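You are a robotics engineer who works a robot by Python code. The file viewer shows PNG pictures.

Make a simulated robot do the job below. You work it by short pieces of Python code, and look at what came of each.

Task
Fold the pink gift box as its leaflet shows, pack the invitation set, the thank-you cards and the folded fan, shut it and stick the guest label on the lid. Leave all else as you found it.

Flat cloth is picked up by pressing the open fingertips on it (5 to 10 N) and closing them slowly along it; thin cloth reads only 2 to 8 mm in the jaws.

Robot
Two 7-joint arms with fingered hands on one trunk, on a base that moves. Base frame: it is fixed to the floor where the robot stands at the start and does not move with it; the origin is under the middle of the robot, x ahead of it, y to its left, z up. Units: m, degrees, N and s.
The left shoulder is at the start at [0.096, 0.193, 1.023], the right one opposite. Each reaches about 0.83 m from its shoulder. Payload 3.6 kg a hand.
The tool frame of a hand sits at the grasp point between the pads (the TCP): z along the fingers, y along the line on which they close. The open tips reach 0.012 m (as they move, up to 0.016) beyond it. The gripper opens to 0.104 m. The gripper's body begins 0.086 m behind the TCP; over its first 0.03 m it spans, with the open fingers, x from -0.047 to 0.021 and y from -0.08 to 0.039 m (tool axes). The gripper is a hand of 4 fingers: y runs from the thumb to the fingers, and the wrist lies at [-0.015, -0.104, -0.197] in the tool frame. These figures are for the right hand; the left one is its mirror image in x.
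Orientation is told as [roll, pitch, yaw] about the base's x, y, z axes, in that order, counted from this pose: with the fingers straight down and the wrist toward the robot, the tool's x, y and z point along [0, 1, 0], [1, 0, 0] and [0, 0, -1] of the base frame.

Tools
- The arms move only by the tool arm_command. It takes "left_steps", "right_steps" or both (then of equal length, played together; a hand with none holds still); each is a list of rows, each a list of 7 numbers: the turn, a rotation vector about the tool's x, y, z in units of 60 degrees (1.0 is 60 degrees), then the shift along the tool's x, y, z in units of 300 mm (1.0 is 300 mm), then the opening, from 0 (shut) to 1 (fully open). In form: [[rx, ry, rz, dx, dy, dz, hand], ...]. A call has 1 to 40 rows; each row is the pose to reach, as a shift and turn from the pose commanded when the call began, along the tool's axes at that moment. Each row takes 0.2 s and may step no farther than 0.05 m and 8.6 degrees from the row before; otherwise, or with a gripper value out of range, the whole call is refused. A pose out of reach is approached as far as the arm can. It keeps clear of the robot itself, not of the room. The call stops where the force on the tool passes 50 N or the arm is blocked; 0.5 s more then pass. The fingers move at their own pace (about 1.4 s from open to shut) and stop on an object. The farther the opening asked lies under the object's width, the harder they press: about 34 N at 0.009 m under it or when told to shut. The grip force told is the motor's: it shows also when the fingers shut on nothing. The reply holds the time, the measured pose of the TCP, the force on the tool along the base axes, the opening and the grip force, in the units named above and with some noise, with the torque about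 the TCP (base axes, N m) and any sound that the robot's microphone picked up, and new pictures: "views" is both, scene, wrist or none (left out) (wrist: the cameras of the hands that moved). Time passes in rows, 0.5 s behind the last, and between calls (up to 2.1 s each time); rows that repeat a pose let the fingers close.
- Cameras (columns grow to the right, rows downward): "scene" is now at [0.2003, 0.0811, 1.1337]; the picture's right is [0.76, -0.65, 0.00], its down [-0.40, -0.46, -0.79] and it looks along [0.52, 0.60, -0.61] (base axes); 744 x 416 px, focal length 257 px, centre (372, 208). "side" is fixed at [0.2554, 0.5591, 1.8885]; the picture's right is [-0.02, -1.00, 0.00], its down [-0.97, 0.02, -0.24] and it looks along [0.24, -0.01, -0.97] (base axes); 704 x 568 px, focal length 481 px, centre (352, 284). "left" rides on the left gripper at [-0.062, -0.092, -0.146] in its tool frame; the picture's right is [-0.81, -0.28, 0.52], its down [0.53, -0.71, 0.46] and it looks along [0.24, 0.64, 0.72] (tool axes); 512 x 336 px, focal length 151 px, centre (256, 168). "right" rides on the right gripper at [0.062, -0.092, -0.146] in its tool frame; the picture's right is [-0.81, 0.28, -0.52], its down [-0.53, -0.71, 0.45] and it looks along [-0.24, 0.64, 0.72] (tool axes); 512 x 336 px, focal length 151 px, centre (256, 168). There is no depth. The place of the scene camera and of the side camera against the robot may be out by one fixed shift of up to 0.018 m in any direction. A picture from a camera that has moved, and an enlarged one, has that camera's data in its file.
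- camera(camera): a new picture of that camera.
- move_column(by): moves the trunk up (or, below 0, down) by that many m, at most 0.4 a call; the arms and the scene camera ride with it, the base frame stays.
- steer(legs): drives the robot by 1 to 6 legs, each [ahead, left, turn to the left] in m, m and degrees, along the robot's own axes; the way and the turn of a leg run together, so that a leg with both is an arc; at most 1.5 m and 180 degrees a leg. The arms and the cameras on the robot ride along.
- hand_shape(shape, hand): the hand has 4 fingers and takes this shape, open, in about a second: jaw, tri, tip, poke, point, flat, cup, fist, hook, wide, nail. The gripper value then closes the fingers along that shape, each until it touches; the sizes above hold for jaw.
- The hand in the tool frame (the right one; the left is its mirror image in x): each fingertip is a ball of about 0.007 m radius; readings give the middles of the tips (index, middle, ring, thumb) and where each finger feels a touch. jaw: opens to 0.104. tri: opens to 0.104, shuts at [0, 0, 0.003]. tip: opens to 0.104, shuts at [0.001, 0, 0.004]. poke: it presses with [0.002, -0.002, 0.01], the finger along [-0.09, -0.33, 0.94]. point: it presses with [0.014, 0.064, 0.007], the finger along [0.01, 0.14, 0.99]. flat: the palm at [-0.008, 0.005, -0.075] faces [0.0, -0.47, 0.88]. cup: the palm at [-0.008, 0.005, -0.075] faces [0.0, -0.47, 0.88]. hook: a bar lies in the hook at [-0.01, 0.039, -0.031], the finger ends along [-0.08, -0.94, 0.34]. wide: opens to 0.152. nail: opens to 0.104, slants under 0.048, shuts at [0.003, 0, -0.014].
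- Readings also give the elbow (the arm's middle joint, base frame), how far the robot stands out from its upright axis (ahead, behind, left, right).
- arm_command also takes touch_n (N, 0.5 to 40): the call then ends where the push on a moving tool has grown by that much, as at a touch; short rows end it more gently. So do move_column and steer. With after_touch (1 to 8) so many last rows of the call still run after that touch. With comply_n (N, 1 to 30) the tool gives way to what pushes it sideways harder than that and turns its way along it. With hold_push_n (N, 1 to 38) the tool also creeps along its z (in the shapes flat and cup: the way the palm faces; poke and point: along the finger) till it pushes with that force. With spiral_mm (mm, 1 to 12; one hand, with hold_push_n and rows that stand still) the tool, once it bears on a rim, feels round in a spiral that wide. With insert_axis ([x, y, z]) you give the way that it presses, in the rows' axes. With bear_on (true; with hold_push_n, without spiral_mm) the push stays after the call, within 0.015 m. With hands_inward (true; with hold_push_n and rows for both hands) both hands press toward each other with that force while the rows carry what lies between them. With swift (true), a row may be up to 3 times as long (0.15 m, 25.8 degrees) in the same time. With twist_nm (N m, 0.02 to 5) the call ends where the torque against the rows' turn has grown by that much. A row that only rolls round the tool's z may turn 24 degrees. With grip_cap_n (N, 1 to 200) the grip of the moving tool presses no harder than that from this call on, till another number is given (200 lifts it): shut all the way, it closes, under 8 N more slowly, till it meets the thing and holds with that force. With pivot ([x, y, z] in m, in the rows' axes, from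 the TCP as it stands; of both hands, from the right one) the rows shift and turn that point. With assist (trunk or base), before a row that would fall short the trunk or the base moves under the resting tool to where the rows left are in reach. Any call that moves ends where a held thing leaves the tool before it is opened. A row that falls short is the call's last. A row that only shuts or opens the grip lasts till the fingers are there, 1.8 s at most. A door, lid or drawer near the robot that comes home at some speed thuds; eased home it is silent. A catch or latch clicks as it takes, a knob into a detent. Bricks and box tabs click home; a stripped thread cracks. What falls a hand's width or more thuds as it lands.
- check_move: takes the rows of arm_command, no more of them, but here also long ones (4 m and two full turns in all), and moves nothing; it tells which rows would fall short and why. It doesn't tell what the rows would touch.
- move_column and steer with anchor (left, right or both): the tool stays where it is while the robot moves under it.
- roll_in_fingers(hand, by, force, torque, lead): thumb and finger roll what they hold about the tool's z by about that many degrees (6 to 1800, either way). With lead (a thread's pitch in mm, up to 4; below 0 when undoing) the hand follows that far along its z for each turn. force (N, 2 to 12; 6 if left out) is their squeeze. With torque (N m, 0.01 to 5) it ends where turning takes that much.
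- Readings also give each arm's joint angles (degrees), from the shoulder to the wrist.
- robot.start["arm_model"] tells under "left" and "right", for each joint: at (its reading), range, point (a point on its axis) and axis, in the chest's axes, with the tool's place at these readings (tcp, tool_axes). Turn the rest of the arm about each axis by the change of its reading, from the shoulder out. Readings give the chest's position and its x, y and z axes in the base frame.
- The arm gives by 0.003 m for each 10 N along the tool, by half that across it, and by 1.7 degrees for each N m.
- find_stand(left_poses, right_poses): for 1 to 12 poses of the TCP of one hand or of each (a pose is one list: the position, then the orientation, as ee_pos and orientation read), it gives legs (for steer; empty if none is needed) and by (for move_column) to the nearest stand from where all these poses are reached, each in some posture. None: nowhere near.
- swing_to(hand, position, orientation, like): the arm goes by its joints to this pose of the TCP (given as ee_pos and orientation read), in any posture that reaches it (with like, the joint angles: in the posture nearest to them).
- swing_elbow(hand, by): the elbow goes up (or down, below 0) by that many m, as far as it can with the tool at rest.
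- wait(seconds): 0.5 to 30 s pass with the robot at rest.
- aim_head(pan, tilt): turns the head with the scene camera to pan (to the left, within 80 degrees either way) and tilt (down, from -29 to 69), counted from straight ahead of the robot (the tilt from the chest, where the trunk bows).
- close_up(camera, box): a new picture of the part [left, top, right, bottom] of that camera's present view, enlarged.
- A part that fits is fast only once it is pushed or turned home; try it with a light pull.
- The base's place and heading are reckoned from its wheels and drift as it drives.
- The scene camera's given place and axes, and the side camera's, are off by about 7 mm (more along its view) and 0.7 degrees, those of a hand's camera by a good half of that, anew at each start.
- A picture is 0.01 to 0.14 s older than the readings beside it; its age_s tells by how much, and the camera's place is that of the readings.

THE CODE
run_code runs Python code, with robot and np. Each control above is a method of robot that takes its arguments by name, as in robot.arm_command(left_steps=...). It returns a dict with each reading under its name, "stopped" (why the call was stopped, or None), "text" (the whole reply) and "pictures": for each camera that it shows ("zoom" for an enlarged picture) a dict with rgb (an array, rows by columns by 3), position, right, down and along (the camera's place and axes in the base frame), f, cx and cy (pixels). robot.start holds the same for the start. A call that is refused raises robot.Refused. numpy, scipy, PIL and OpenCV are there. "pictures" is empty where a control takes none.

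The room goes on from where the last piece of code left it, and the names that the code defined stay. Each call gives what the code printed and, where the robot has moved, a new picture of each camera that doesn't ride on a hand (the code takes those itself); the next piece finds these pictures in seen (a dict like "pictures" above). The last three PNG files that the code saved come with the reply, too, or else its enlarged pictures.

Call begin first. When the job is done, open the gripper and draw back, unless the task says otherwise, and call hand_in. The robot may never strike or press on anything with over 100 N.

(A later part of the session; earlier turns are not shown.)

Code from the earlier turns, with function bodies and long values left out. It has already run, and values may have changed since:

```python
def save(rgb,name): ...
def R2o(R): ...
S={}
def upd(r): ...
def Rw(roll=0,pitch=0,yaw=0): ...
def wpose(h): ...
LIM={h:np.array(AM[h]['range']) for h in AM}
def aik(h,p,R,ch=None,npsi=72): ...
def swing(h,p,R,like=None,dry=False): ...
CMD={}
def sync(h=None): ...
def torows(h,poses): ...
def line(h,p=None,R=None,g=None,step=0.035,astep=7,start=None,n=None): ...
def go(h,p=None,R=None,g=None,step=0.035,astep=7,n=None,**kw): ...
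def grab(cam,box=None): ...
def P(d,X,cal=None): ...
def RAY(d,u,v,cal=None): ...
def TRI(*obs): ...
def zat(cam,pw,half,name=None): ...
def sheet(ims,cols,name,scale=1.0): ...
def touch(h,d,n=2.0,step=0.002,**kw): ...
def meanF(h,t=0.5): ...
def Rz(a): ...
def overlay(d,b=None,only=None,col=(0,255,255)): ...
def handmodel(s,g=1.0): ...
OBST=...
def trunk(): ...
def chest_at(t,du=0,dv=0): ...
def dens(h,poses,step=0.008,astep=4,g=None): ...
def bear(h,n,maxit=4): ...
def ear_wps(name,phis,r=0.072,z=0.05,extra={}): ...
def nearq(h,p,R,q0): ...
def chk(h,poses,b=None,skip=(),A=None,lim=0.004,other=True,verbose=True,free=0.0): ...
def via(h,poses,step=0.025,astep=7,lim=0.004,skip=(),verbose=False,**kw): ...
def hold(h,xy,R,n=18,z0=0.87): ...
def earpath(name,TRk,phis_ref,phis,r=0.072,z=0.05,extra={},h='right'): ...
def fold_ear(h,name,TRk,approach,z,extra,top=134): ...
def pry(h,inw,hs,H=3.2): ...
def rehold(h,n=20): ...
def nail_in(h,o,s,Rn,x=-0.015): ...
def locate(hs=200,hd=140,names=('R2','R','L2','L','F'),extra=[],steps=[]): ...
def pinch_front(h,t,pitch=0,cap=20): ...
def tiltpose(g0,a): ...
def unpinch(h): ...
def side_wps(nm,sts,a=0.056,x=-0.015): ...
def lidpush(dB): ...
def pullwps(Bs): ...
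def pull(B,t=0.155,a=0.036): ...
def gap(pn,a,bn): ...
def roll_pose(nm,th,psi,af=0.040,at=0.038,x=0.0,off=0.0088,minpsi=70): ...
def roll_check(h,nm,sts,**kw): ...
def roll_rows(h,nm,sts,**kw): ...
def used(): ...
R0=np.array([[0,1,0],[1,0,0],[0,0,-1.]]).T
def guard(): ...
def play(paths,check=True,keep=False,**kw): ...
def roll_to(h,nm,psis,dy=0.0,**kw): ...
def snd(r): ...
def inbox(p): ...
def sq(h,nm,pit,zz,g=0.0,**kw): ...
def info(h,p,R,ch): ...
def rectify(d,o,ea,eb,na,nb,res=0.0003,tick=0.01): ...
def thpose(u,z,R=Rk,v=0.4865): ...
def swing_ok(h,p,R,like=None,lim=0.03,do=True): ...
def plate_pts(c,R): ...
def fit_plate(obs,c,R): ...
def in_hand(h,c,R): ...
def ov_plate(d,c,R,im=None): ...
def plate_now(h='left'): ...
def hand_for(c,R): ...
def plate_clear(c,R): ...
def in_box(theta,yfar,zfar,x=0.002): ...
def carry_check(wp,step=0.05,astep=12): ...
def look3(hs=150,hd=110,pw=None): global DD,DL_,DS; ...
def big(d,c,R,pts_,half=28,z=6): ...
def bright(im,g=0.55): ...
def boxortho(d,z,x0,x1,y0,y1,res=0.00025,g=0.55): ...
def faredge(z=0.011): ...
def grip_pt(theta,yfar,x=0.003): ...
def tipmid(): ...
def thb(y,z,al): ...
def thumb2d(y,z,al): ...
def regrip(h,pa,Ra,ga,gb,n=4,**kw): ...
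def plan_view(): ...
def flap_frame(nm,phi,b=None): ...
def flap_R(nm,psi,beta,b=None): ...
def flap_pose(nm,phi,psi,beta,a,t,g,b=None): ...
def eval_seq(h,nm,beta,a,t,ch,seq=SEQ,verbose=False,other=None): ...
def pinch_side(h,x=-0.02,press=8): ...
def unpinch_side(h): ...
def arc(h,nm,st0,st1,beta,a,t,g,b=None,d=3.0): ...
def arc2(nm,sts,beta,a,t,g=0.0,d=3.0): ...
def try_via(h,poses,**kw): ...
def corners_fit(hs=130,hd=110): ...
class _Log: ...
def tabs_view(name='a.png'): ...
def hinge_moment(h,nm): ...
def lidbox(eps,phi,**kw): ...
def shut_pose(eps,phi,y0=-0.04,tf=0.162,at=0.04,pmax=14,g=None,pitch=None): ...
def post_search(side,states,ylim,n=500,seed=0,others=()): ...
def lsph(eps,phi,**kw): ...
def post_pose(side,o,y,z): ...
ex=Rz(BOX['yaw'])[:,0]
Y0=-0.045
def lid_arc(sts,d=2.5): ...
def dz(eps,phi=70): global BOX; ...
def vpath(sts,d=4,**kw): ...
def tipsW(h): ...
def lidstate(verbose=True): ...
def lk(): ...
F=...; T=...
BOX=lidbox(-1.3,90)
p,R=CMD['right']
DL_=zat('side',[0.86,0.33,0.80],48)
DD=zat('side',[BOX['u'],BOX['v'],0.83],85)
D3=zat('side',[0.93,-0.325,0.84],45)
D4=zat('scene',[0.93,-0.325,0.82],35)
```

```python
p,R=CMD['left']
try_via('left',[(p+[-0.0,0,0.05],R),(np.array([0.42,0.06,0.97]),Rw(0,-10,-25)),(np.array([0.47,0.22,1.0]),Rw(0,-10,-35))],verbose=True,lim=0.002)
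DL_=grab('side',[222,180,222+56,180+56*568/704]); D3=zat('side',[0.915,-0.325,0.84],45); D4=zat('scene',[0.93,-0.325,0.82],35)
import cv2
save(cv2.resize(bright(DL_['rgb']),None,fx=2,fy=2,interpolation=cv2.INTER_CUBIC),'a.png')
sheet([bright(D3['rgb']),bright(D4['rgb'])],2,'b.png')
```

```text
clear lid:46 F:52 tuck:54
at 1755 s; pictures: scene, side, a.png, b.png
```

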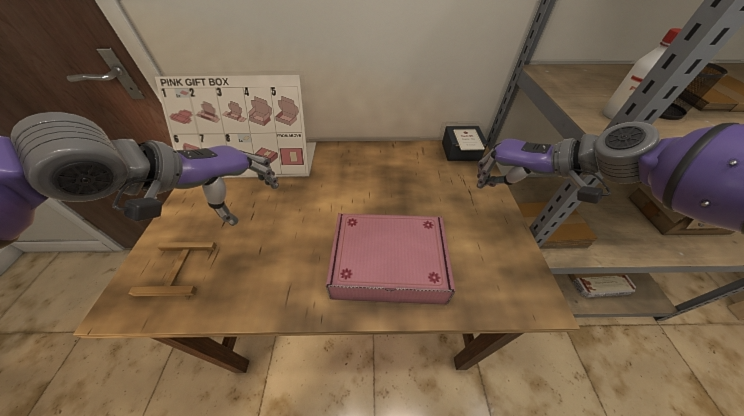

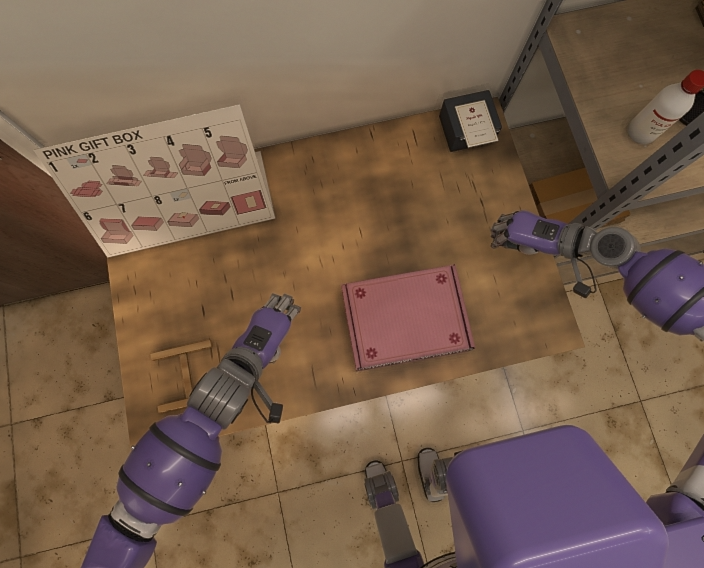

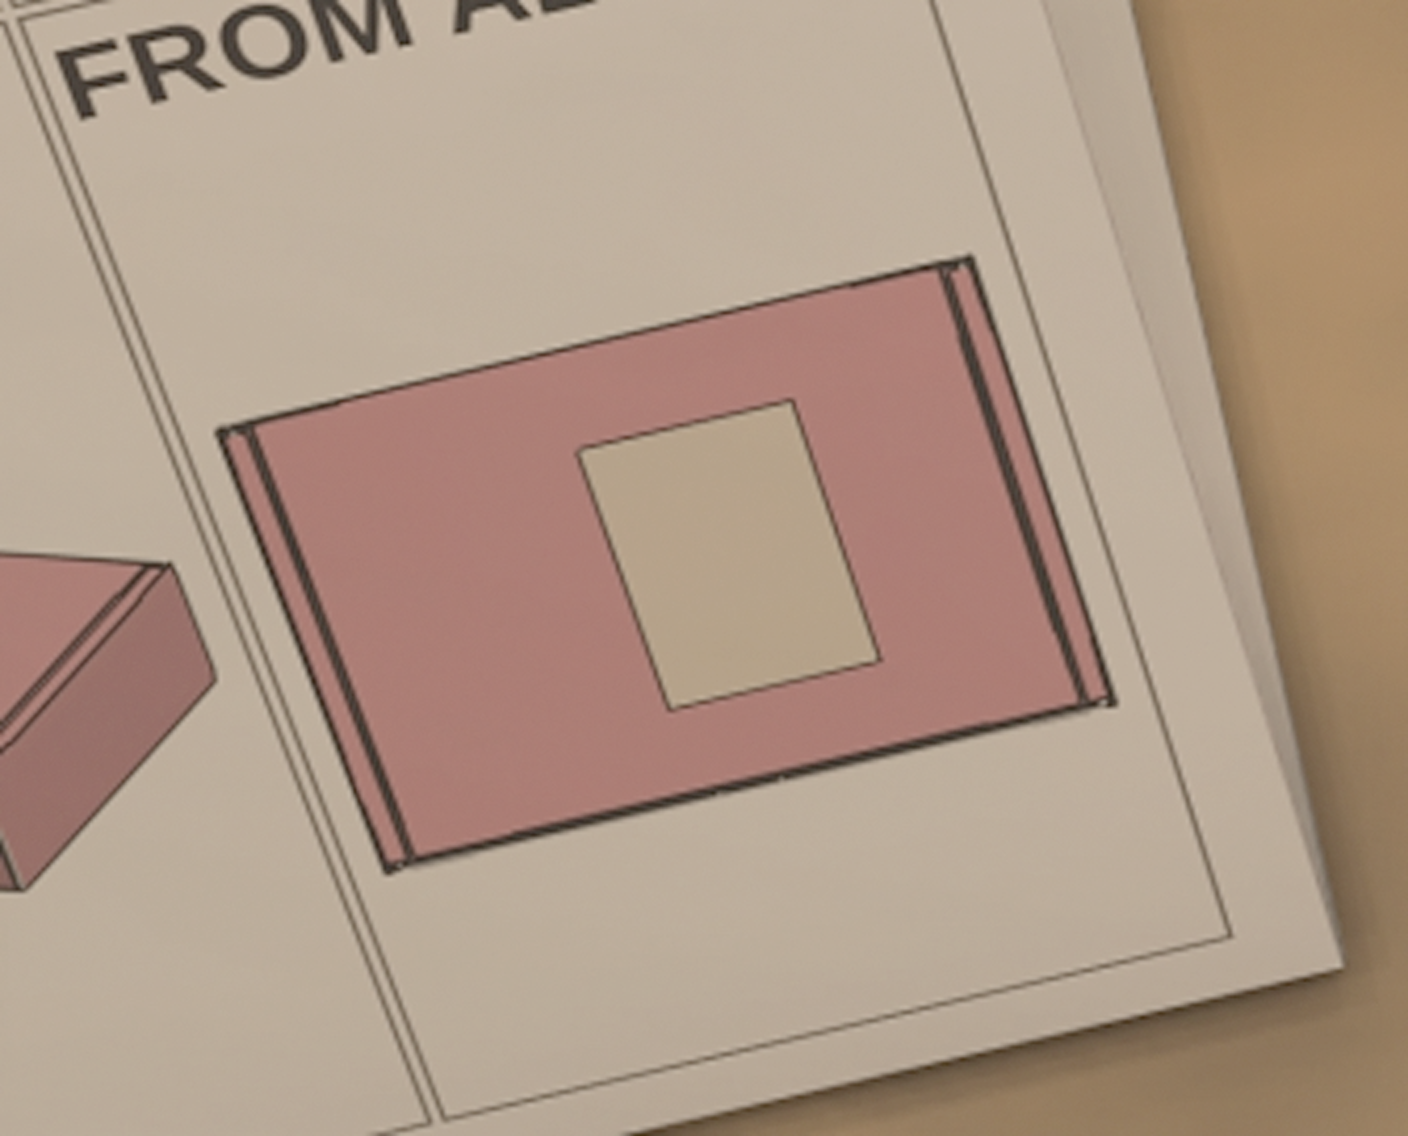

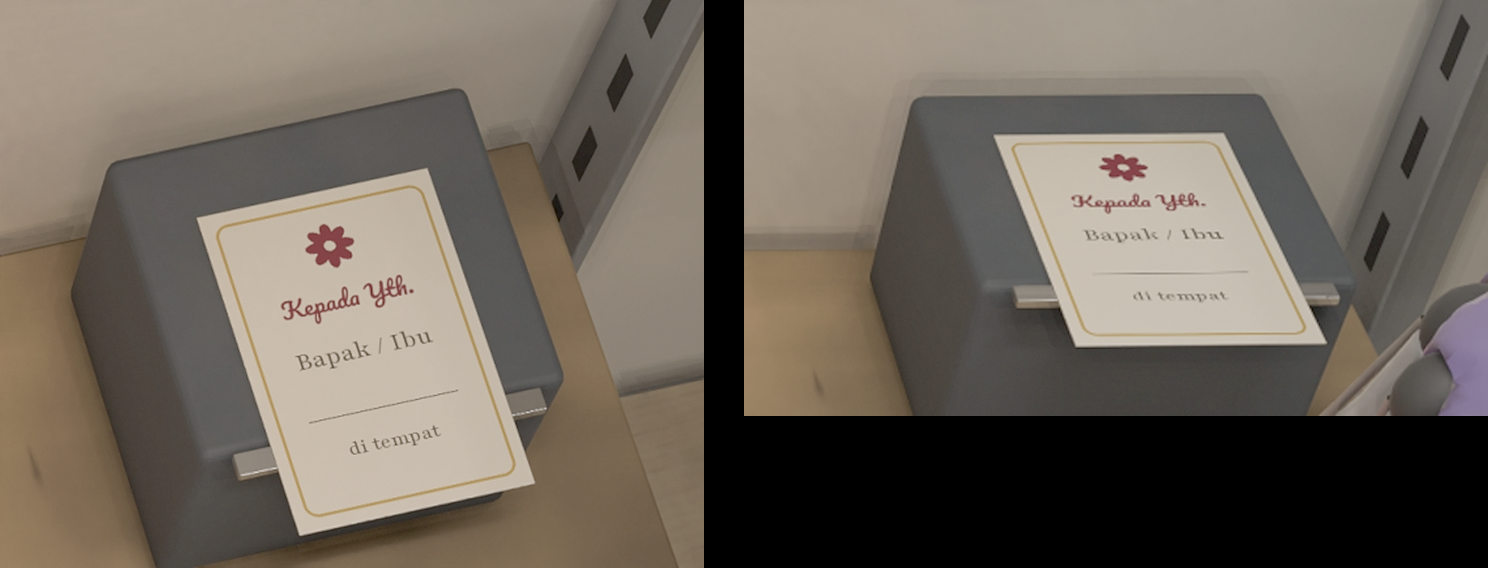

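```python
src=np.float32([[219,430],[971,257],[1114,703],[388,873]])
dst=np.float32([[0.0985,0.1315],[0.0985,-0.1315],[-0.0985,-0.1315],[-0.0985,0.1315]])
Hm=cv2.getPerspectiveTransform(src,dst)
L_=cv2.perspectiveTransform(np.float32([[[578,450],[793,399],[881,660],[670,711]]]),Hm)[0]
print(L_.round(4),L_.mean(0))
cs=[((197,218),(993,135)),((428,168),(1223,133)),((535,484),(1326,344)),((300,535),(1076,347))]
LC=[]
for a,b in cs:
    t=TRI((D3,)+a,(D4,b[0]-744,b[1]));print(t);LC.append(t[0] if isinstance(t,tuple) else t)
for nm,a,b in [('barL',(233,457),(1013,288)),('barR',(540,389),(1334,284)),('topBL',(112,165),(915,98)),('topBR',(460,90),(1260,96)),('topFL',(203,460),(978,286)),('topFR',(560,375),(1350,278))]:
    print(nm,TRI((D3,)+a,(D4,b[0]-744,b[1])))
print(OBST)
```

```text
[[ 0.0576  0.0181]
 [ 0.0581 -0.0578]
 [-0.0574 -0.0578]
 [-0.0581  0.0183]] [ 0.     -0.0198]
(array([ 0.9548, -0.2854,  0.8357]), array([0.0002, 0.0002]))
(array([ 0.9553, -0.362 ,  0.8357]), array([0.0003, 0.0003]))
(array([ 0.8402, -0.3621,  0.8358]), array([0.0001, 0.0001]))
(array([ 0.8405, -0.2861,  0.835 ]), array([0.0001, 0.0001]))
barL (array([ 0.8716, -0.2737,  0.8345]), array([0.0001, 0.0001]))
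barR (array([ 0.872 , -0.374 ,  0.8349]), array([0.0001, 0.0001]))
topBL (array([ 0.9808, -0.2652,  0.8336]), array([0.0002, 0.0002]))
topBR (array([ 0.9818, -0.3821,  0.833 ]), array([0.0002, 0.0002]))
topFL (array([ 0.8727, -0.2637,  0.8345]), array([0.0005, 0.0005]))
topFR (array([ 0.8755, -0.381 ,  0.8347]), array([0.0007, 0.0007]))
{'post': ((0.56, -0.51, 0), (0.61, -0.455, 2)), 'disp': ((0.872, -0.39, 0.7), (0.99, -0.262, 0.85)), 'leaf': ((0.79, 0.21, 0.7), (0.99, 0.66, 1.03)), 'table': ((0.3155, -0.435, 0.68), (1.0, 0.63, 0.761)), 'shelf': ((0.565, -1.2, 0), (1.0, -0.46, 2)), 'wall': ((0.995, -2, 0), (1.2, 2, 2)), 'rack': ((0.385, 0.41, 0.7), (0.54, 0.565, 0.779))}
at 1755 s; pictures: none, as the robot has not moved
```

```python
np.set_printoptions(suppress=True,linewidth=160)
print(handmodel('jaw',0.0).round(4))
```

```text
[[ 0.007   0.03   -0.082   0.009   0.    ]
 [ 0.007   0.0304 -0.0762  0.0089  0.    ]
 [ 0.007   0.0308 -0.0705  0.0088  0.    ]
 [ 0.007   0.0311 -0.0648  0.0086  0.    ]
 [ 0.007   0.0315 -0.059   0.0085  0.    ]
 [ 0.007   0.0319 -0.0532  0.0084  0.    ]
 [ 0.007   0.0322 -0.0475  0.0082  0.    ]
 [ 0.007   0.0326 -0.0418  0.0081  0.    ]
 [ 0.007   0.033  -0.036   0.008   0.    ]
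 [ 0.0068  0.0308 -0.031   0.0079  0.    ]
 [ 0.0066  0.0286 -0.026   0.0077  0.    ]
 [ 0.0064  0.0264 -0.021   0.0076  0.    ]
 [ 0.0062  0.0242 -0.016   0.0074  0.    ]
 [ 0.006   0.022  -0.011   0.0073  0.    ]
 [ 0.006   0.0182 -0.0072  0.0072  0.    ]
 [ 0.006   0.0145 -0.0035  0.0072  0.    ]
 [ 0.006   0.0107  0.0002  0.0071  0.    ]
 [ 0.006   0.007   0.004   0.007   0.    ]
 [-0.011   0.03   -0.082   0.009   1.    ]
 [-0.011   0.031  -0.076   0.0089  1.    ]
 [-0.011   0.032  -0.07    0.0088  1.    ]
 [-0.011   0.033  -0.064   0.0086  1.    ]
 [-0.011   0.034  -0.058   0.0085  1.    ]
 [-0.011   0.035  -0.052   0.0084  1.    ]
 [-0.011   0.036  -0.046   0.0082  1.    ]
 [-0.011   0.037  -0.04    0.0081  1.    ]
 [-0.011   0.038  -0.034   0.008   1.    ]
 [-0.011   0.0352 -0.0292  0.0079  1.    ]
 [-0.011   0.0324 -0.0244  0.0077  1.    ]
 [-0.011   0.0296 -0.0196  0.0076  1.    ]
 [-0.011   0.0268 -0.0148  0.0074  1.    ]
 [-0.011   0.024  -0.01    0.0073  1.    ]
 [-0.011   0.0198 -0.0065  0.0072  1.    ]
 [-0.011   0.0155 -0.003   0.0072  1.    ]
 [-0.011   0.0112  0.0005  0.0071  1.    ]
 [-0.011   0.007   0.004   0.007   1.    ]
 [-0.028   0.03   -0.082   0.009   2.    ]
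 [-0.028   0.0311 -0.0757  0.0089  2.    ]
 [-0.028   0.0323 -0.0694  0.0087  2.    ]
 [-0.028   0.0334 -0.0631  0.0086  2.    ]
 [-0.028   0.0346 -0.0569  0.0084  2.    ]
 [-0.028   0.0357 -0.0506  0.0083  2.    ]
 [-0.028   0.0369 -0.0443  0.0081  2.    ]
 [-0.028   0.038  -0.038   0.008   2.    ]
 [-0.028   0.0352 -0.0332  0.0079  2.    ]
 [-0.028   0.0324 -0.0284  0.0077  2.    ]
 [-0.028   0.0296 -0.0236  0.0076  2.    ]
 [-0.028   0.0268 -0.0188  0.0074  2.    ]
 [-0.028   0.024  -0.014   0.0073  2.    ]
 [-0.028   0.0198 -0.0105  0.0072  2.    ]
 [-0.028   0.0155 -0.007   0.0072  2.    ]
 [-0.028   0.0112 -0.0035  0.0071  2.    ]
 [-0.028   0.007   0.      0.007   2.    ]
 [ 0.004  -0.028  -0.092   0.013   3.    ]
 [ 0.0035 -0.027  -0.0818  0.0135  3.    ]
 [ 0.003  -0.026  -0.0715  0.014   3.    ]
 [ 0.0027 -0.0253 -0.0647  0.0128  3.    ]
 [ 0.0023 -0.0247 -0.0578  0.0117  3.    ]
 [ 0.002  -0.024  -0.051   0.0105  3.    ]
 [ 0.0017 -0.0225 -0.0457  0.0101  3.    ]
 [ 0.0013 -0.021  -0.0403  0.0097  3.    ]
 [ 0.001  -0.0195 -0.035   0.0093  3.    ]
 [ 0.0007 -0.018  -0.0297  0.009   3.    ]
 [ 0.0003 -0.0165 -0.0243  0.0086  3.    ]
 [ 0.     -0.015  -0.019   0.0082  3.    ]
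 [ 0.     -0.0132 -0.0135  0.008   3.    ]
 [ 0.     -0.0115 -0.008   0.0078  3.    ]
 [ 0.     -0.0098 -0.0025  0.0076  3.    ]
 [ 0.     -0.008   0.003   0.0074  3.    ]
 [-0.015  -0.104  -0.197   0.044   9.    ]
 [-0.015  -0.0933 -0.1827  0.0393  9.    ]
 [-0.015  -0.0827 -0.1683  0.0347  9.    ]
 [-0.015  -0.072  -0.154   0.03    9.    ]
 [-0.015  -0.064  -0.1435  0.0315  9.    ]
 [-0.015  -0.056  -0.133   0.033   9.    ]
 [ 0.015  -0.062  -0.135   0.008   8.    ]
 [ 0.0197 -0.0653 -0.1365  0.008   8.    ]
 [ 0.0244 -0.0686 -0.138   0.008   8.    ]
 [ 0.0291 -0.0719 -0.1395  0.008   8.    ]
 [ 0.0338 -0.0752 -0.141   0.008   8.    ]
 [ 0.0385 -0.0785 -0.1425  0.008   8.    ]
 [ 0.0432 -0.0818 -0.144   0.008   8.    ]
 [ 0.0479 -0.0851 -0.1455  0.008   8.    ]
 [ 0.0526 -0.0884 -0.147   0.008   8.    ]
 [ 0.0573 -0.0917 -0.1485  0.008   8.    ]
 [ 0.062  -0.095  -0.15    0.008   8.    ]
 [ 0.064  -0.098  -0.153   0.024   8.    ]
 [-0.0014 -0.042  -0.116   0.016   7.    ]
 [ 0.0004 -0.034  -0.1122  0.0158  7.    ]
 [ 0.0023 -0.026  -0.1085  0.0155  7.    ]
 [ 0.0042 -0.018  -0.1048  0.0152  7.    ]
 [ 0.006  -0.01   -0.101   0.015   7.    ]
 [ 0.006  -0.002  -0.0968  0.0145  7.    ]
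 [ 0.006   0.006  -0.0925  0.014   7.    ]
 [ 0.006   0.014  -0.0882  0.0135  7.    ]
 [ 0.006   0.022  -0.084   0.013   7.    ]
 [-0.0128 -0.042  -0.116   0.016   7.    ]
 [-0.0129 -0.0313 -0.111   0.0157  7.    ]
 [-0.0129 -0.0207 -0.106   0.0153  7.    ]
 [-0.013  -0.01   -0.101   0.015   7.    ]
 [-0.013  -0.002  -0.0968  0.0145  7.    ]
 [-0.013   0.006  -0.0925  0.014   7.    ]
 [-0.013   0.014  -0.0882  0.0135  7.    ]
 [-0.013   0.022  -0.084   0.013   7.    ]
 [-0.0236 -0.042  -0.116   0.016   7.    ]
 [-0.0254 -0.034  -0.1122  0.0158  7.    ]
 [-0.0273 -0.026  -0.1085  0.0155  7.    ]
 [-0.0292 -0.018  -0.1048  0.0152  7.    ]
 [-0.031  -0.01   -0.101   0.015   7.    ]
 [-0.031  -0.002  -0.0968  0.0145  7.    ]
 [-0.031   0.006  -0.0925  0.014   7.    ]
 [-0.031   0.014  -0.0882  0.0135  7.    ]
 [-0.031   0.022  -0.084   0.013   7.    ]]
at 1755 s; pictures: none, as the robot has not moved
```

```python
print(LIM)
def RB(al,yaw=0,up=True,roll=0):
    a=np.radians(al);z=np.array([np.cos(a),0,-np.sin(a)]);y=np.array([np.sin(a),0,np.cos(a)])*(-1 if up else 1)
    return Rz(yaw)@np.c_[np.cross(y,z),y,z]
print(trunk(),S['right_joint angles'])
for t in (0.22,0.1,0.0,-0.1):
  for du in (0,0.1):
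    ch=chest_at(t,du,0)
    print('t',t,'du',du)
    for yw in (0,20,40):
        print('   B yaw',yw,info('right',[0.850,-0.324,0.8355],RB(0,yw),ch),'| lid',info('right',[0.42,-0.055,0.875],RB(22,yw-3.4),ch))
    print('   A      ',info('right',[0.850,-0.324,0.8355],RB(27,0,False),ch),'| lid',info('right',[0.42,-0.055,0.875],RB(22,-3.4,False),ch))
```

```text
{'left': array([[ -66.,  170.],
       [ -23.,  147.],
       [-147.,  147.],
       [   2.,  144.],
       [-164.,  164.],
       [-115.,  115.],
       [-172.,  172.]]), 'right': array([[ -66.,  170.],
       [ -23.,  147.],
       [-147.,  147.],
       [   2.,  144.],
       [-164.,  164.],
       [-115.,  115.],
       [-172.,  172.]])}
0.21899999999999997 [96.0, 63.2, -96.9, 85.1, -39.6, 27.5, 112.3]
t 0.22 du 0
   B yaw 0 - | lid 22 [ 71  30 -92 122  19 -92 -85] el[ 0.27 -0.32  1.07]
   B yaw 20 - | lid 17 [  56   39  -76  126   17  -81 -116] el[ 0.21 -0.36  1.04]
   B yaw 40 - | lid 18 [  70   49  -88  126   28  -61 -130] el[ 0.22 -0.4   1.1 ]
   A       - | lid 39 [  9  17 -46  97  66  57 -64] el[ 0.01 -0.26  0.94]
t 0.22 du 0.1
   B yaw 0 - | lid 9 [   7   12  -48  135  -25  -96 -136] el[ 0.1  -0.23  0.94]
   B yaw 20 - | lid 4 [  33   38  -70  140   -1  -90 -121] el[ 0.22 -0.36  0.99]
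   B yaw 40 - | lid 3 [  51   52  -84  141   11  -72 -127] el[ 0.26 -0.42  1.06]
   A       - | lid 40 [ -5  19 -48 103  57  64 -62] el[ 0.04 -0.27  0.96]
t 0.1 du 0
   B yaw 0 - | lid 4 [ 123   25 -110  139   50  -92  -58] el[ 0.37 -0.29  1.12]
   B yaw 20 - | lid 0 [109  40 -98 145  41 -88 -90] el[ 0.33 -0.37  1.06]
   B yaw 40 - | lid 0 [  95   52  -83  145   45  -77 -124] el[ 0.27 -0.42  1.03]
   A       - | lid 17 [ 15  21 -47 127  81  53 -92] el[ 0.02 -0.28  0.83]
t 0.1 du 0.1
   B yaw 0 43 [  95   47  -81   71   36  -31 -129] el[ 0.39 -0.4   1.02] | lid -8 [ 125    9 -115  153   54 -103  -31] el[ 0.49 -0.21  1.13]
   B yaw 20 58 [  78   42  -43   61 -105   37  -24] el[ 0.37 -0.38  0.97] | lid -15 [ 121   23 -118  160   37  -98  -57] el[ 0.48 -0.28  1.11]
   B yaw 40 24 [ 90  33 -34  27 -84  58 -75] el[ 0.42 -0.34  1.  ] | lid -
   A       52 [ 62  30 -24  58  43  18  -7] el[ 0.34 -0.33  0.9 ] | lid 12 [ -2  24 -52 132  62  58 -85] el[ 0.03 -0.29  0.86]
t 0.0 du 0
   B yaw 0 42 [ 111   34  -71   47 -122   37   19] el[ 0.37 -0.34  0.96] | lid 0 [142  26 -96 144  72 -96 -58] el[ 0.38 -0.3   1.09]
   B yaw 20 22 [ 109   27  -41   25 -101   47  -42] el[ 0.38 -0.31  0.96] | lid -6 [135  39 -90 150  66 -90 -84] el[ 0.36 -0.36  1.06]
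   B yaw 40 - | lid -6 [ 118   51  -74  151   68  -85 -118] el[ 0.31 -0.41  1.  ]
   A       39 [ 89  25 -28  41  26  12  11] el[ 0.34 -0.31  0.87] | lid -1 [ 24  19 -51 145 -85 -55  61] el[ 0.05 -0.27  0.72]
t 0.0 du 0.1
   B yaw 0 37 [ 107   55  -75   86   44  -44 -134] el[ 0.39 -0.43  0.96] | lid -13 [151   9 -94 157  84 -96 -29] el[ 0.48 -0.21  1.15]
   B yaw 20 53 [  87   51  -40   77 -110   47   -9] el[ 0.38 -0.42  0.9 ] | lid -
   B yaw 40 53 [ 94  46 -38  56 -85  60 -51] el[ 0.4  -0.4   0.92] | lid -
   A       56 [ 63  33 -13  81 -40  -6  75] el[ 0.34 -0.35  0.8 ] | lid -5 [  -2   21  -58  150   63   50 -104] el[ 0.02 -0.27  0.78]
t -0.1 du 0
   B yaw 0 43 [ 119   35  -67   50 -121   48   17] el[ 0.37 -0.34  0.9 ] | lid 5 [ 151   28  -81  139   91 -100  -67] el[ 0.36 -0.31  1.05]
   B yaw 20 29 [ 118   30  -48   32 -101   54  -31] el[ 0.38 -0.33  0.9 ] | lid 0 [145  39 -75 144  89 -93 -91] el[ 0.34 -0.36  1.02]
   B yaw 40 - | lid 0 [137  50 -68 145 -89  86  61] el[ 0.31 -0.41  0.98]
   A       52 [ 92  30 -26  55   5  -4  33] el[ 0.34 -0.33  0.79] | lid -12 [ 40   8 -56 156 -67 -69  30] el[ 0.13 -0.21  0.62]
t -0.1 du 0.1
   B yaw 0 35 [ 110   54  -63   88 -129   58   36] el[ 0.4  -0.43  0.88] | lid -6 [ 155   17  -70  150  107 -103  -42] el[ 0.46 -0.25  1.08]
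   B yaw 20 57 [ 100   53  -44   79 -107   57   -5] el[ 0.39 -0.43  0.85] | lid -12 [154  29 -65 157 105 -95 -66] el[ 0.45 -0.32  1.07]
   B yaw 40 48 [106  49 -43  58 -84  67 -43] el[ 0.41 -0.41  0.87] | lid -15 [141  42 -54 160 -75  92  84] el[ 0.43 -0.38  1.  ]
   A       53 [ 72  43 -20  90  -8 -19  55] el[ 0.35 -0.39  0.75] | lid -
at 1755 s; pictures: none, as the robot has not moved
```

```python
def branch(h,p,R,ch=None,sgn=-1):
    Q,m,el=aik(h,np.array(p),R,ch)
    if len(m)==0: return None,-99,None
    lo,hi=LIM[h].T; M=np.minimum(Q-lo,hi-Q)
    cost=np.exp(-np.clip(M,-60,200)/15).sum(1)+np.where((Q[:,1]<110)&(Q[:,1]>8),0,50)+0.1*(Q[:,2]/90)**2+np.where(Q[:,5]*sgn>0,0,100)
    i=cost.argmin();return Q[i],m[i],el[i]
for t,p in [(0.22,(0.56,-0.22,1.0)),(0.22,(0.64,-0.26,0.95)),(0.1,(0.64,-0.26,0.95)),(0,(0.64,-0.26,0.95)),(0,(0.75,-0.32,0.87)),(0,(0.85,-0.324,0.8355)),(-0.05,(0.85,-0.324,0.8355))]:
    q,m,el=branch('right',p,RB(0),chest_at(t));print(t,p,None if q is None else (q.round(),round(m),el.round(2)))
q,m,el=branch('right',(0.56,-0.22,1.0),RB(0))
try: swing_ok('right',np.array([0.56,-0.22,1.0]),RB(0),q,do=False)
except Exception as e: print(e)
swing('right',np.array([0.56,-0.22,1.0]),RB(0),q,dry=True)
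for t in (0.22,0.1,0): print(info('left',[0.62,0.2,0.95],Rw(0,-15,-30),chest_at(t)))
print(S['left_joint angles'])
```

```text
0.22 (0.56, -0.22, 1.0) (array([  57.,   55.,  -55.,  121.,   14.,  -66., -116.]), 23, array([ 0.18, -0.43,  1.1 ]))
0.22 (0.64, -0.26, 0.95) (array([  64.,   50.,  -62.,   96.,   17.,  -48., -120.]), 48, array([ 0.21, -0.41,  1.1 ]))
0.1 (0.64, -0.26, 0.95) (array([  86.,   59.,  -59.,  114.,   32.,  -63., -123.]), 30, array([ 0.23, -0.44,  1.03]))
0 (0.64, -0.26, 0.95) (array([ 108.,   63.,  -61.,  120.,   46.,  -73., -124.]), 24, array([ 0.26, -0.46,  0.98]))
0 (0.75, -0.32, 0.87) (array([ 106.,   55.,  -68.,   88.,   46.,  -50., -139.]), 33, array([ 0.29, -0.43,  0.96]))
0 (0.85, -0.324, 0.8355) (array([ 120.,   35.,  -94.,   47.,   71.,  -29., -155.]), 17, array([ 0.37, -0.34,  0.99]))
-0.05 (0.85, -0.324, 0.8355) (array([ 123.,   36.,  -89.,   50.,   70.,  -36., -157.]), 15, array([ 0.37, -0.35,  0.96]))
swing [  57.   55.  -55.  121.   14.  -66. -116.] post:80 shelf:87 B:102 R1:118
right [  57.   55.  -55.  121.   14.  -66. -116.]
   [ 0.56 -0.24  0.95] wr [ 0.47 -0.37  1.1 ] el [ 0.21 -0.45  1.2 ]
   [ 0.61 -0.21  0.98] wr [ 0.45 -0.33  1.09] el [ 0.21 -0.45  1.18]
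   [ 0.63 -0.21  1.01] wr [ 0.44 -0.29  1.09] el [ 0.21 -0.44  1.16]
   [ 0.63 -0.22  1.03] wr [ 0.41 -0.25  1.09] el [ 0.2  -0.44  1.14]
   [ 0.6  -0.23  1.02] wr [ 0.39 -0.22  1.09] el [ 0.19 -0.43  1.12]
   [ 0.56 -0.22  1.  ] wr [ 0.36 -0.21  1.1 ] el [ 0.18 -0.43  1.1 ]
57 [ 60  40 -35  86  58 -50  -7] el[0.23 0.38 1.07]
43 [ 84  50 -39 101  64 -62   6] el[0.26 0.42 1.01]
40 [105  53 -42 103  72 -71  11] el[0.29 0.43 0.97]
[85.8, 75.3, -76.3, 120.2, 69.0, -38.8, 15.0]
at 1755 s; pictures: none, as the robot has not moved
```

```python
go('right',g=0.3,n=3)
swing_ok('right',np.array([0.56,-0.22,1.0]),RB(0),q)
try_via('right',[(np.array([0.66,-0.27,0.93]),RB(0))],verbose=True)
try_via('left',[(np.array([0.62,0.2,0.96]),Rw(0,-15,-30))],verbose=True)
r=upd(robot.move_column(by=-0.12,anchor='both'));sync();print(r['stopped'],trunk(),S['right_joint angles'],S['left_joint angles'],wpose('right')[0],wpose('left')[0])
```

```text
swing [  57.   55.  -55.  121.   14.  -66. -116.] post:79 shelf:86 B:98 R1:111
right [ 0.5615 -0.22    0.9998] [-21.7  89.8 158.6] F [-0.3  0.3  0. ] w 0.0314 0.0 J [  58   55  -55  121   15  -66 -116]
clear B:62 R1:73 R:75
clear leaf:107 B:130 L1:151
None 0.09899999999999998 [78.4, 54.7, -50.0, 108.1, 29.5, -61.5, -129.3] [106.8, 58.5, -69.8, 100.6, 72.9, -48.1, 14.0] [ 0.6593 -0.2705  0.9297] [0.6196 0.1981 0.9592]
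at 1767 s; pictures: scene, side
```

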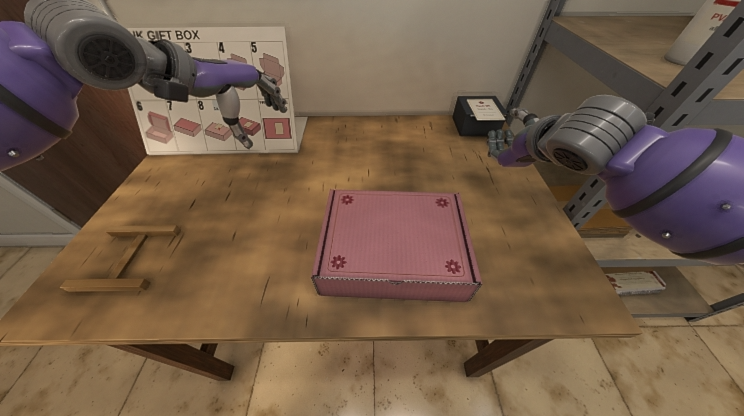

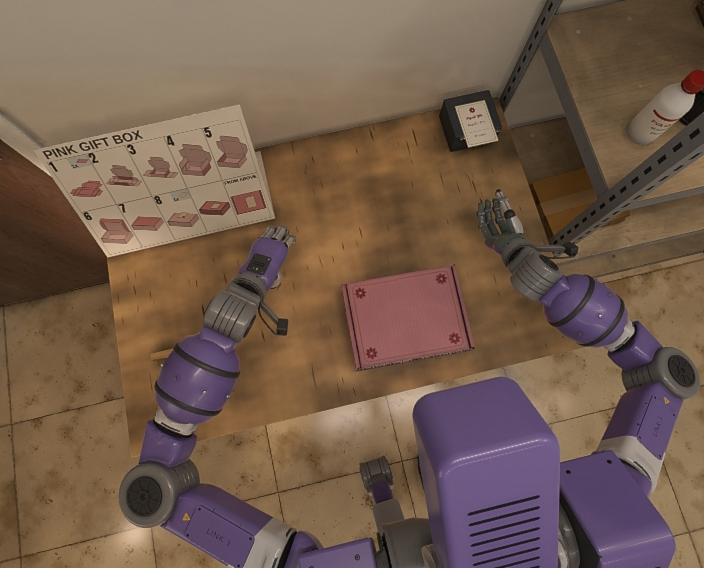

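```python
r=upd(robot.move_column(by=-0.10,anchor='both'));sync();print(r['stopped'],trunk(),S['right_joint angles'],S['left_joint angles'],wpose('right')[0],wpose('left')[0])
ok=try_via('right',[(np.array([0.72,-0.31,0.87]),RB(0)),(np.array([0.78,-0.324,0.8355]),RB(0))],verbose=True,keep=True,touch_n=8)
print(S['right_joint angles'],wpose('right')[0],R2o(wpose('right')[1].T@RB(0)@R0))
print(robot.check_move(right_steps=torows('right',line('right',np.array([0.853,-0.324,0.8355]),RB(0),None,0.01,5)))['text'])
DR_=grab('right'); DZ=zat('right',[0.88,-0.324,0.8355],70)
LCa=np.array(LC)
def drawlab(d,C=None,col=(0,255,255)):
    C=LCa if C is None else C
    im=np.ascontiguousarray(bright(d['rgb'])).copy();pts=np.array([P(d,c) for c in C])
    cv2.polylines(im,[(pts*16).round().astype(np.int32)],True,col,1,cv2.LINE_AA,4);return im
sheet([drawlab(DR_),drawlab(DZ)],2,'a.png')
```

```text
None -0.0010000000000000009 [92.2, 56.7, -44.4, 114.6, 40.2, -74.0, -133.1] [120.8, 58.4, -63.9, 102.0, 79.4, -60.9, 14.4] [ 0.6572 -0.2703  0.9315] [0.6192 0.1982 0.9592]
clear table:21 post:45 shelf:48
[93.7, 43.6, -49.3, 74.8, 41.2, -49.5, -152.7] [ 0.7802 -0.3265  0.8345] [-0.0908 -0.1    -0.0418]
every row is in reach
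right fingertips at the last pose, as now bent (base frame): [[0.872, 0.237, 0.812], [0.868, 0.254, 0.811], [0.861, 0.269, 0.811], [0.87, 0.243, 0.858]]
at 1776 s; pictures: scene, side, a.png
```

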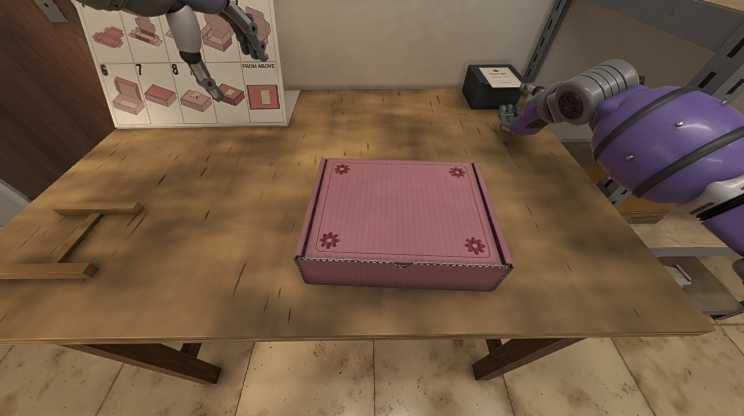

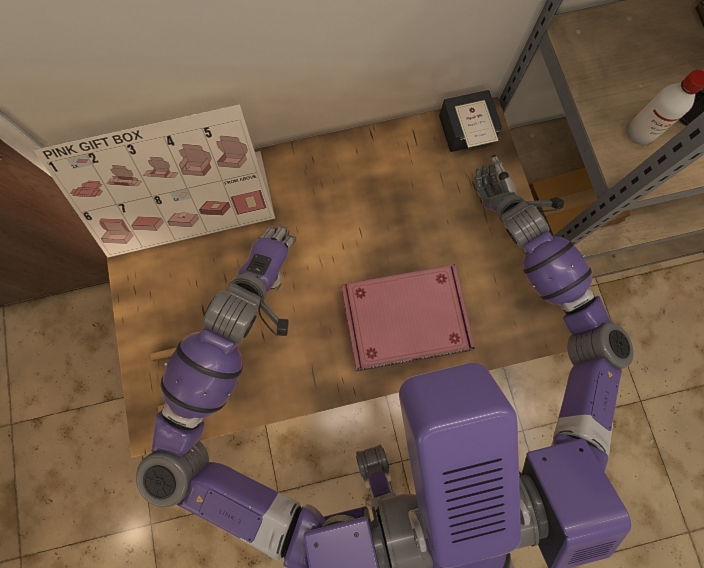

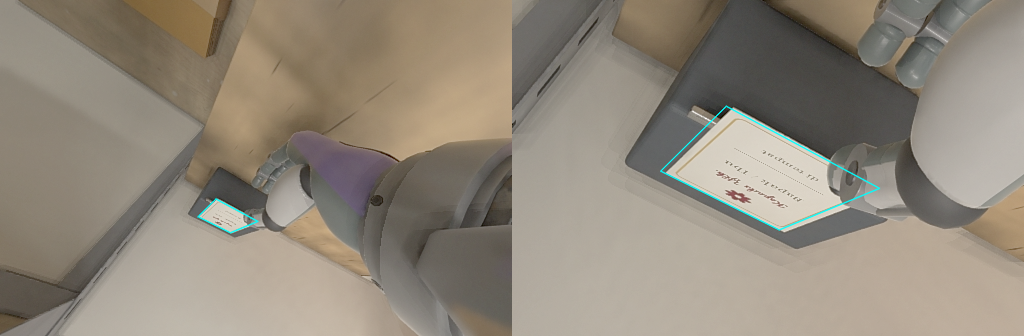

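```python
go('right',np.array([0.822,-0.324,0.8355]),RB(0),step=0.01,keep=True,touch_n=4)
print(S['right_joint angles'],wpose('right')[0],tipsW('right').round(4))
def marks(d,im,pts,rad=0.007):
    for c in pts:
        q=np.array(P(d,c));o=RAY(d,q[0],q[1])[0];rr=rad*d['f']/np.linalg.norm(np.array(c)-o)
        cv2.circle(im,tuple((q*16).round().astype(int)),int(rr*16),(0,255,0),1,cv2.LINE_AA,4)
    return im
T=tipsW('right')
D1=zat('side',[0.86,-0.324,0.8355],45);D2=zat('scene',[0.86,-0.324,0.8355],45);DZ=zat('right',[0.86,-0.324,0.8355],70)
sheet([marks(d,drawlab(d),T) for d in (D1,D2,DZ)],2,'a.png')
```

```text
[99.9, 35.5, -50.5, 58.0, 45.2, -45.6, -162.0] [ 0.8221 -0.326   0.8345] [[ 0.8258 -0.3315  0.8123]
 [ 0.8266 -0.315   0.8115]
 [ 0.8217 -0.2979  0.8112]
 [ 0.8259 -0.3265  0.8579]]
at 1779 s; pictures: scene, side, a.png
```

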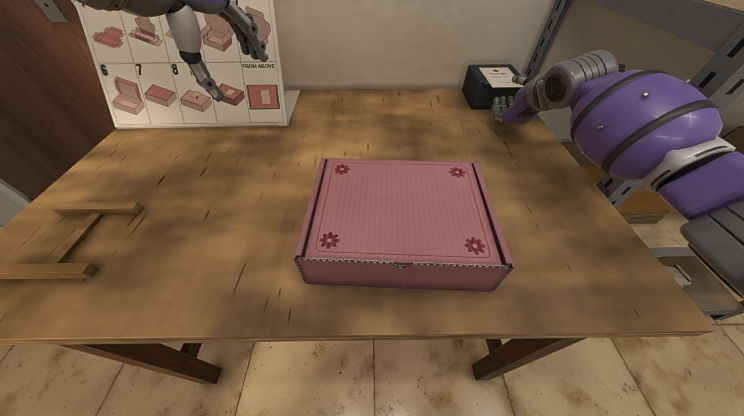

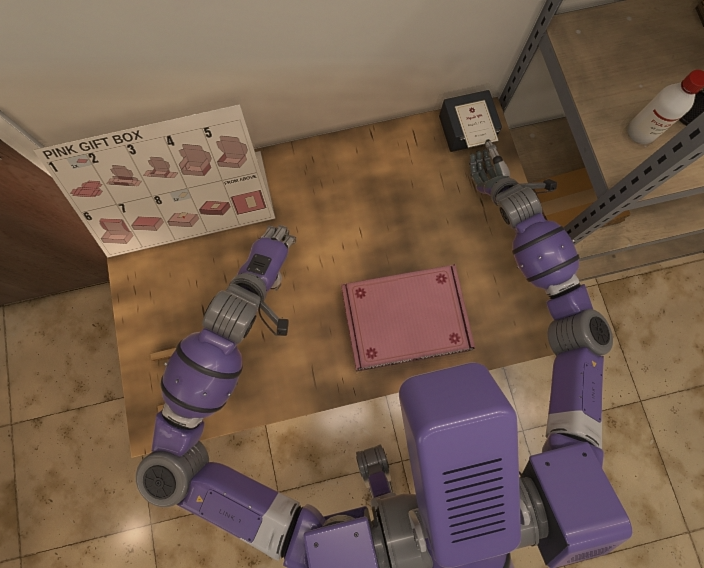

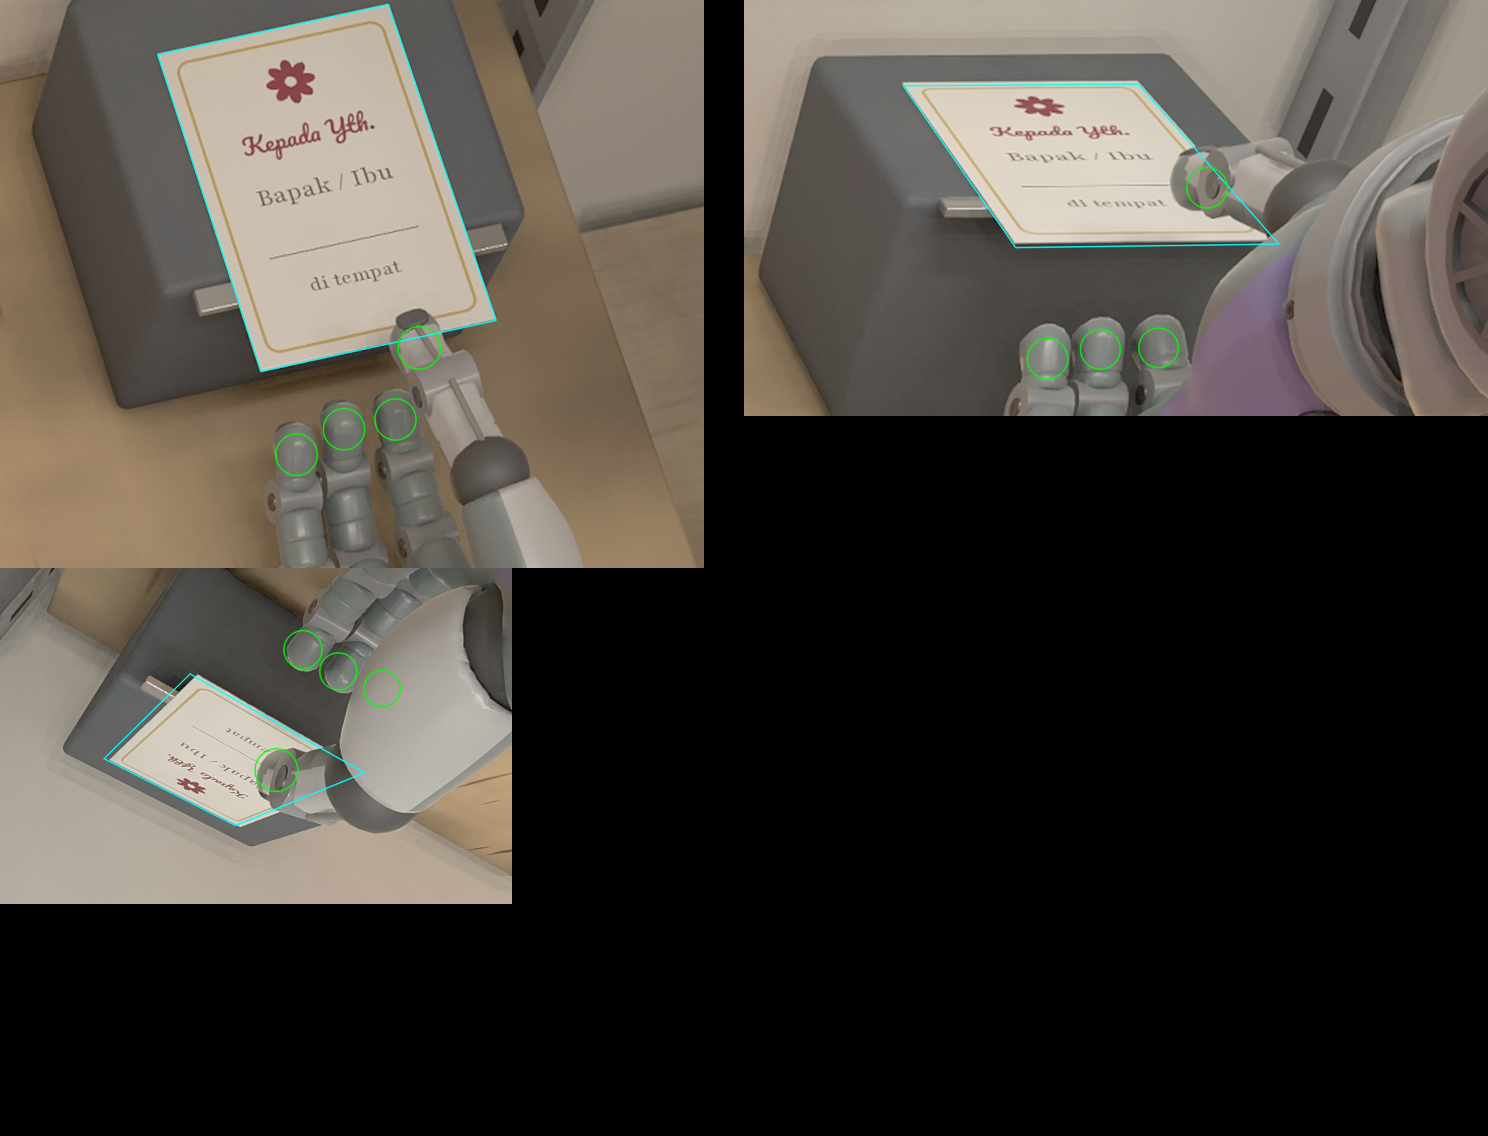

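```python
go('right',np.array([0.849,-0.3235,0.8362]),RB(0),step=0.005,keep=True,touch_n=3)
print(S['right_joint angles'],wpose('right')[0],meanF('right'))
p,R=CMD['right']
r=play({'right':[(p,R,g_) for g_ in (0.22,0.15,0.10,0.10)]},keep=True,grip_cap_n=8)
T=tipsW('right');print(T.round(4),meanF('right'))
D1=zat('side',[0.86,-0.324,0.8355],45);D2=zat('scene',[0.86,-0.324,0.8355],45);DZ=zat('right',[0.86,-0.324,0.8355],50)
sheet([marks(d,drawlab(d),T) for d in (D1,D2,DZ)],2,'a.png')
```

```text
[104.9, 28.7, -50.7, 43.2, 48.9, -41.8, -170.4] [ 0.8506 -0.323   0.8364] [-0.0929  0.0915  0.08  ]
[[ 0.8548 -0.3288  0.824 ]
 [ 0.8536 -0.3122  0.824 ]
 [ 0.85   -0.2951  0.8238]
 [ 0.8528 -0.3225  0.849 ]] [-0.2082 -0.3031  0.32  ]
at 1784 s; pictures: scene, side, a.png
```

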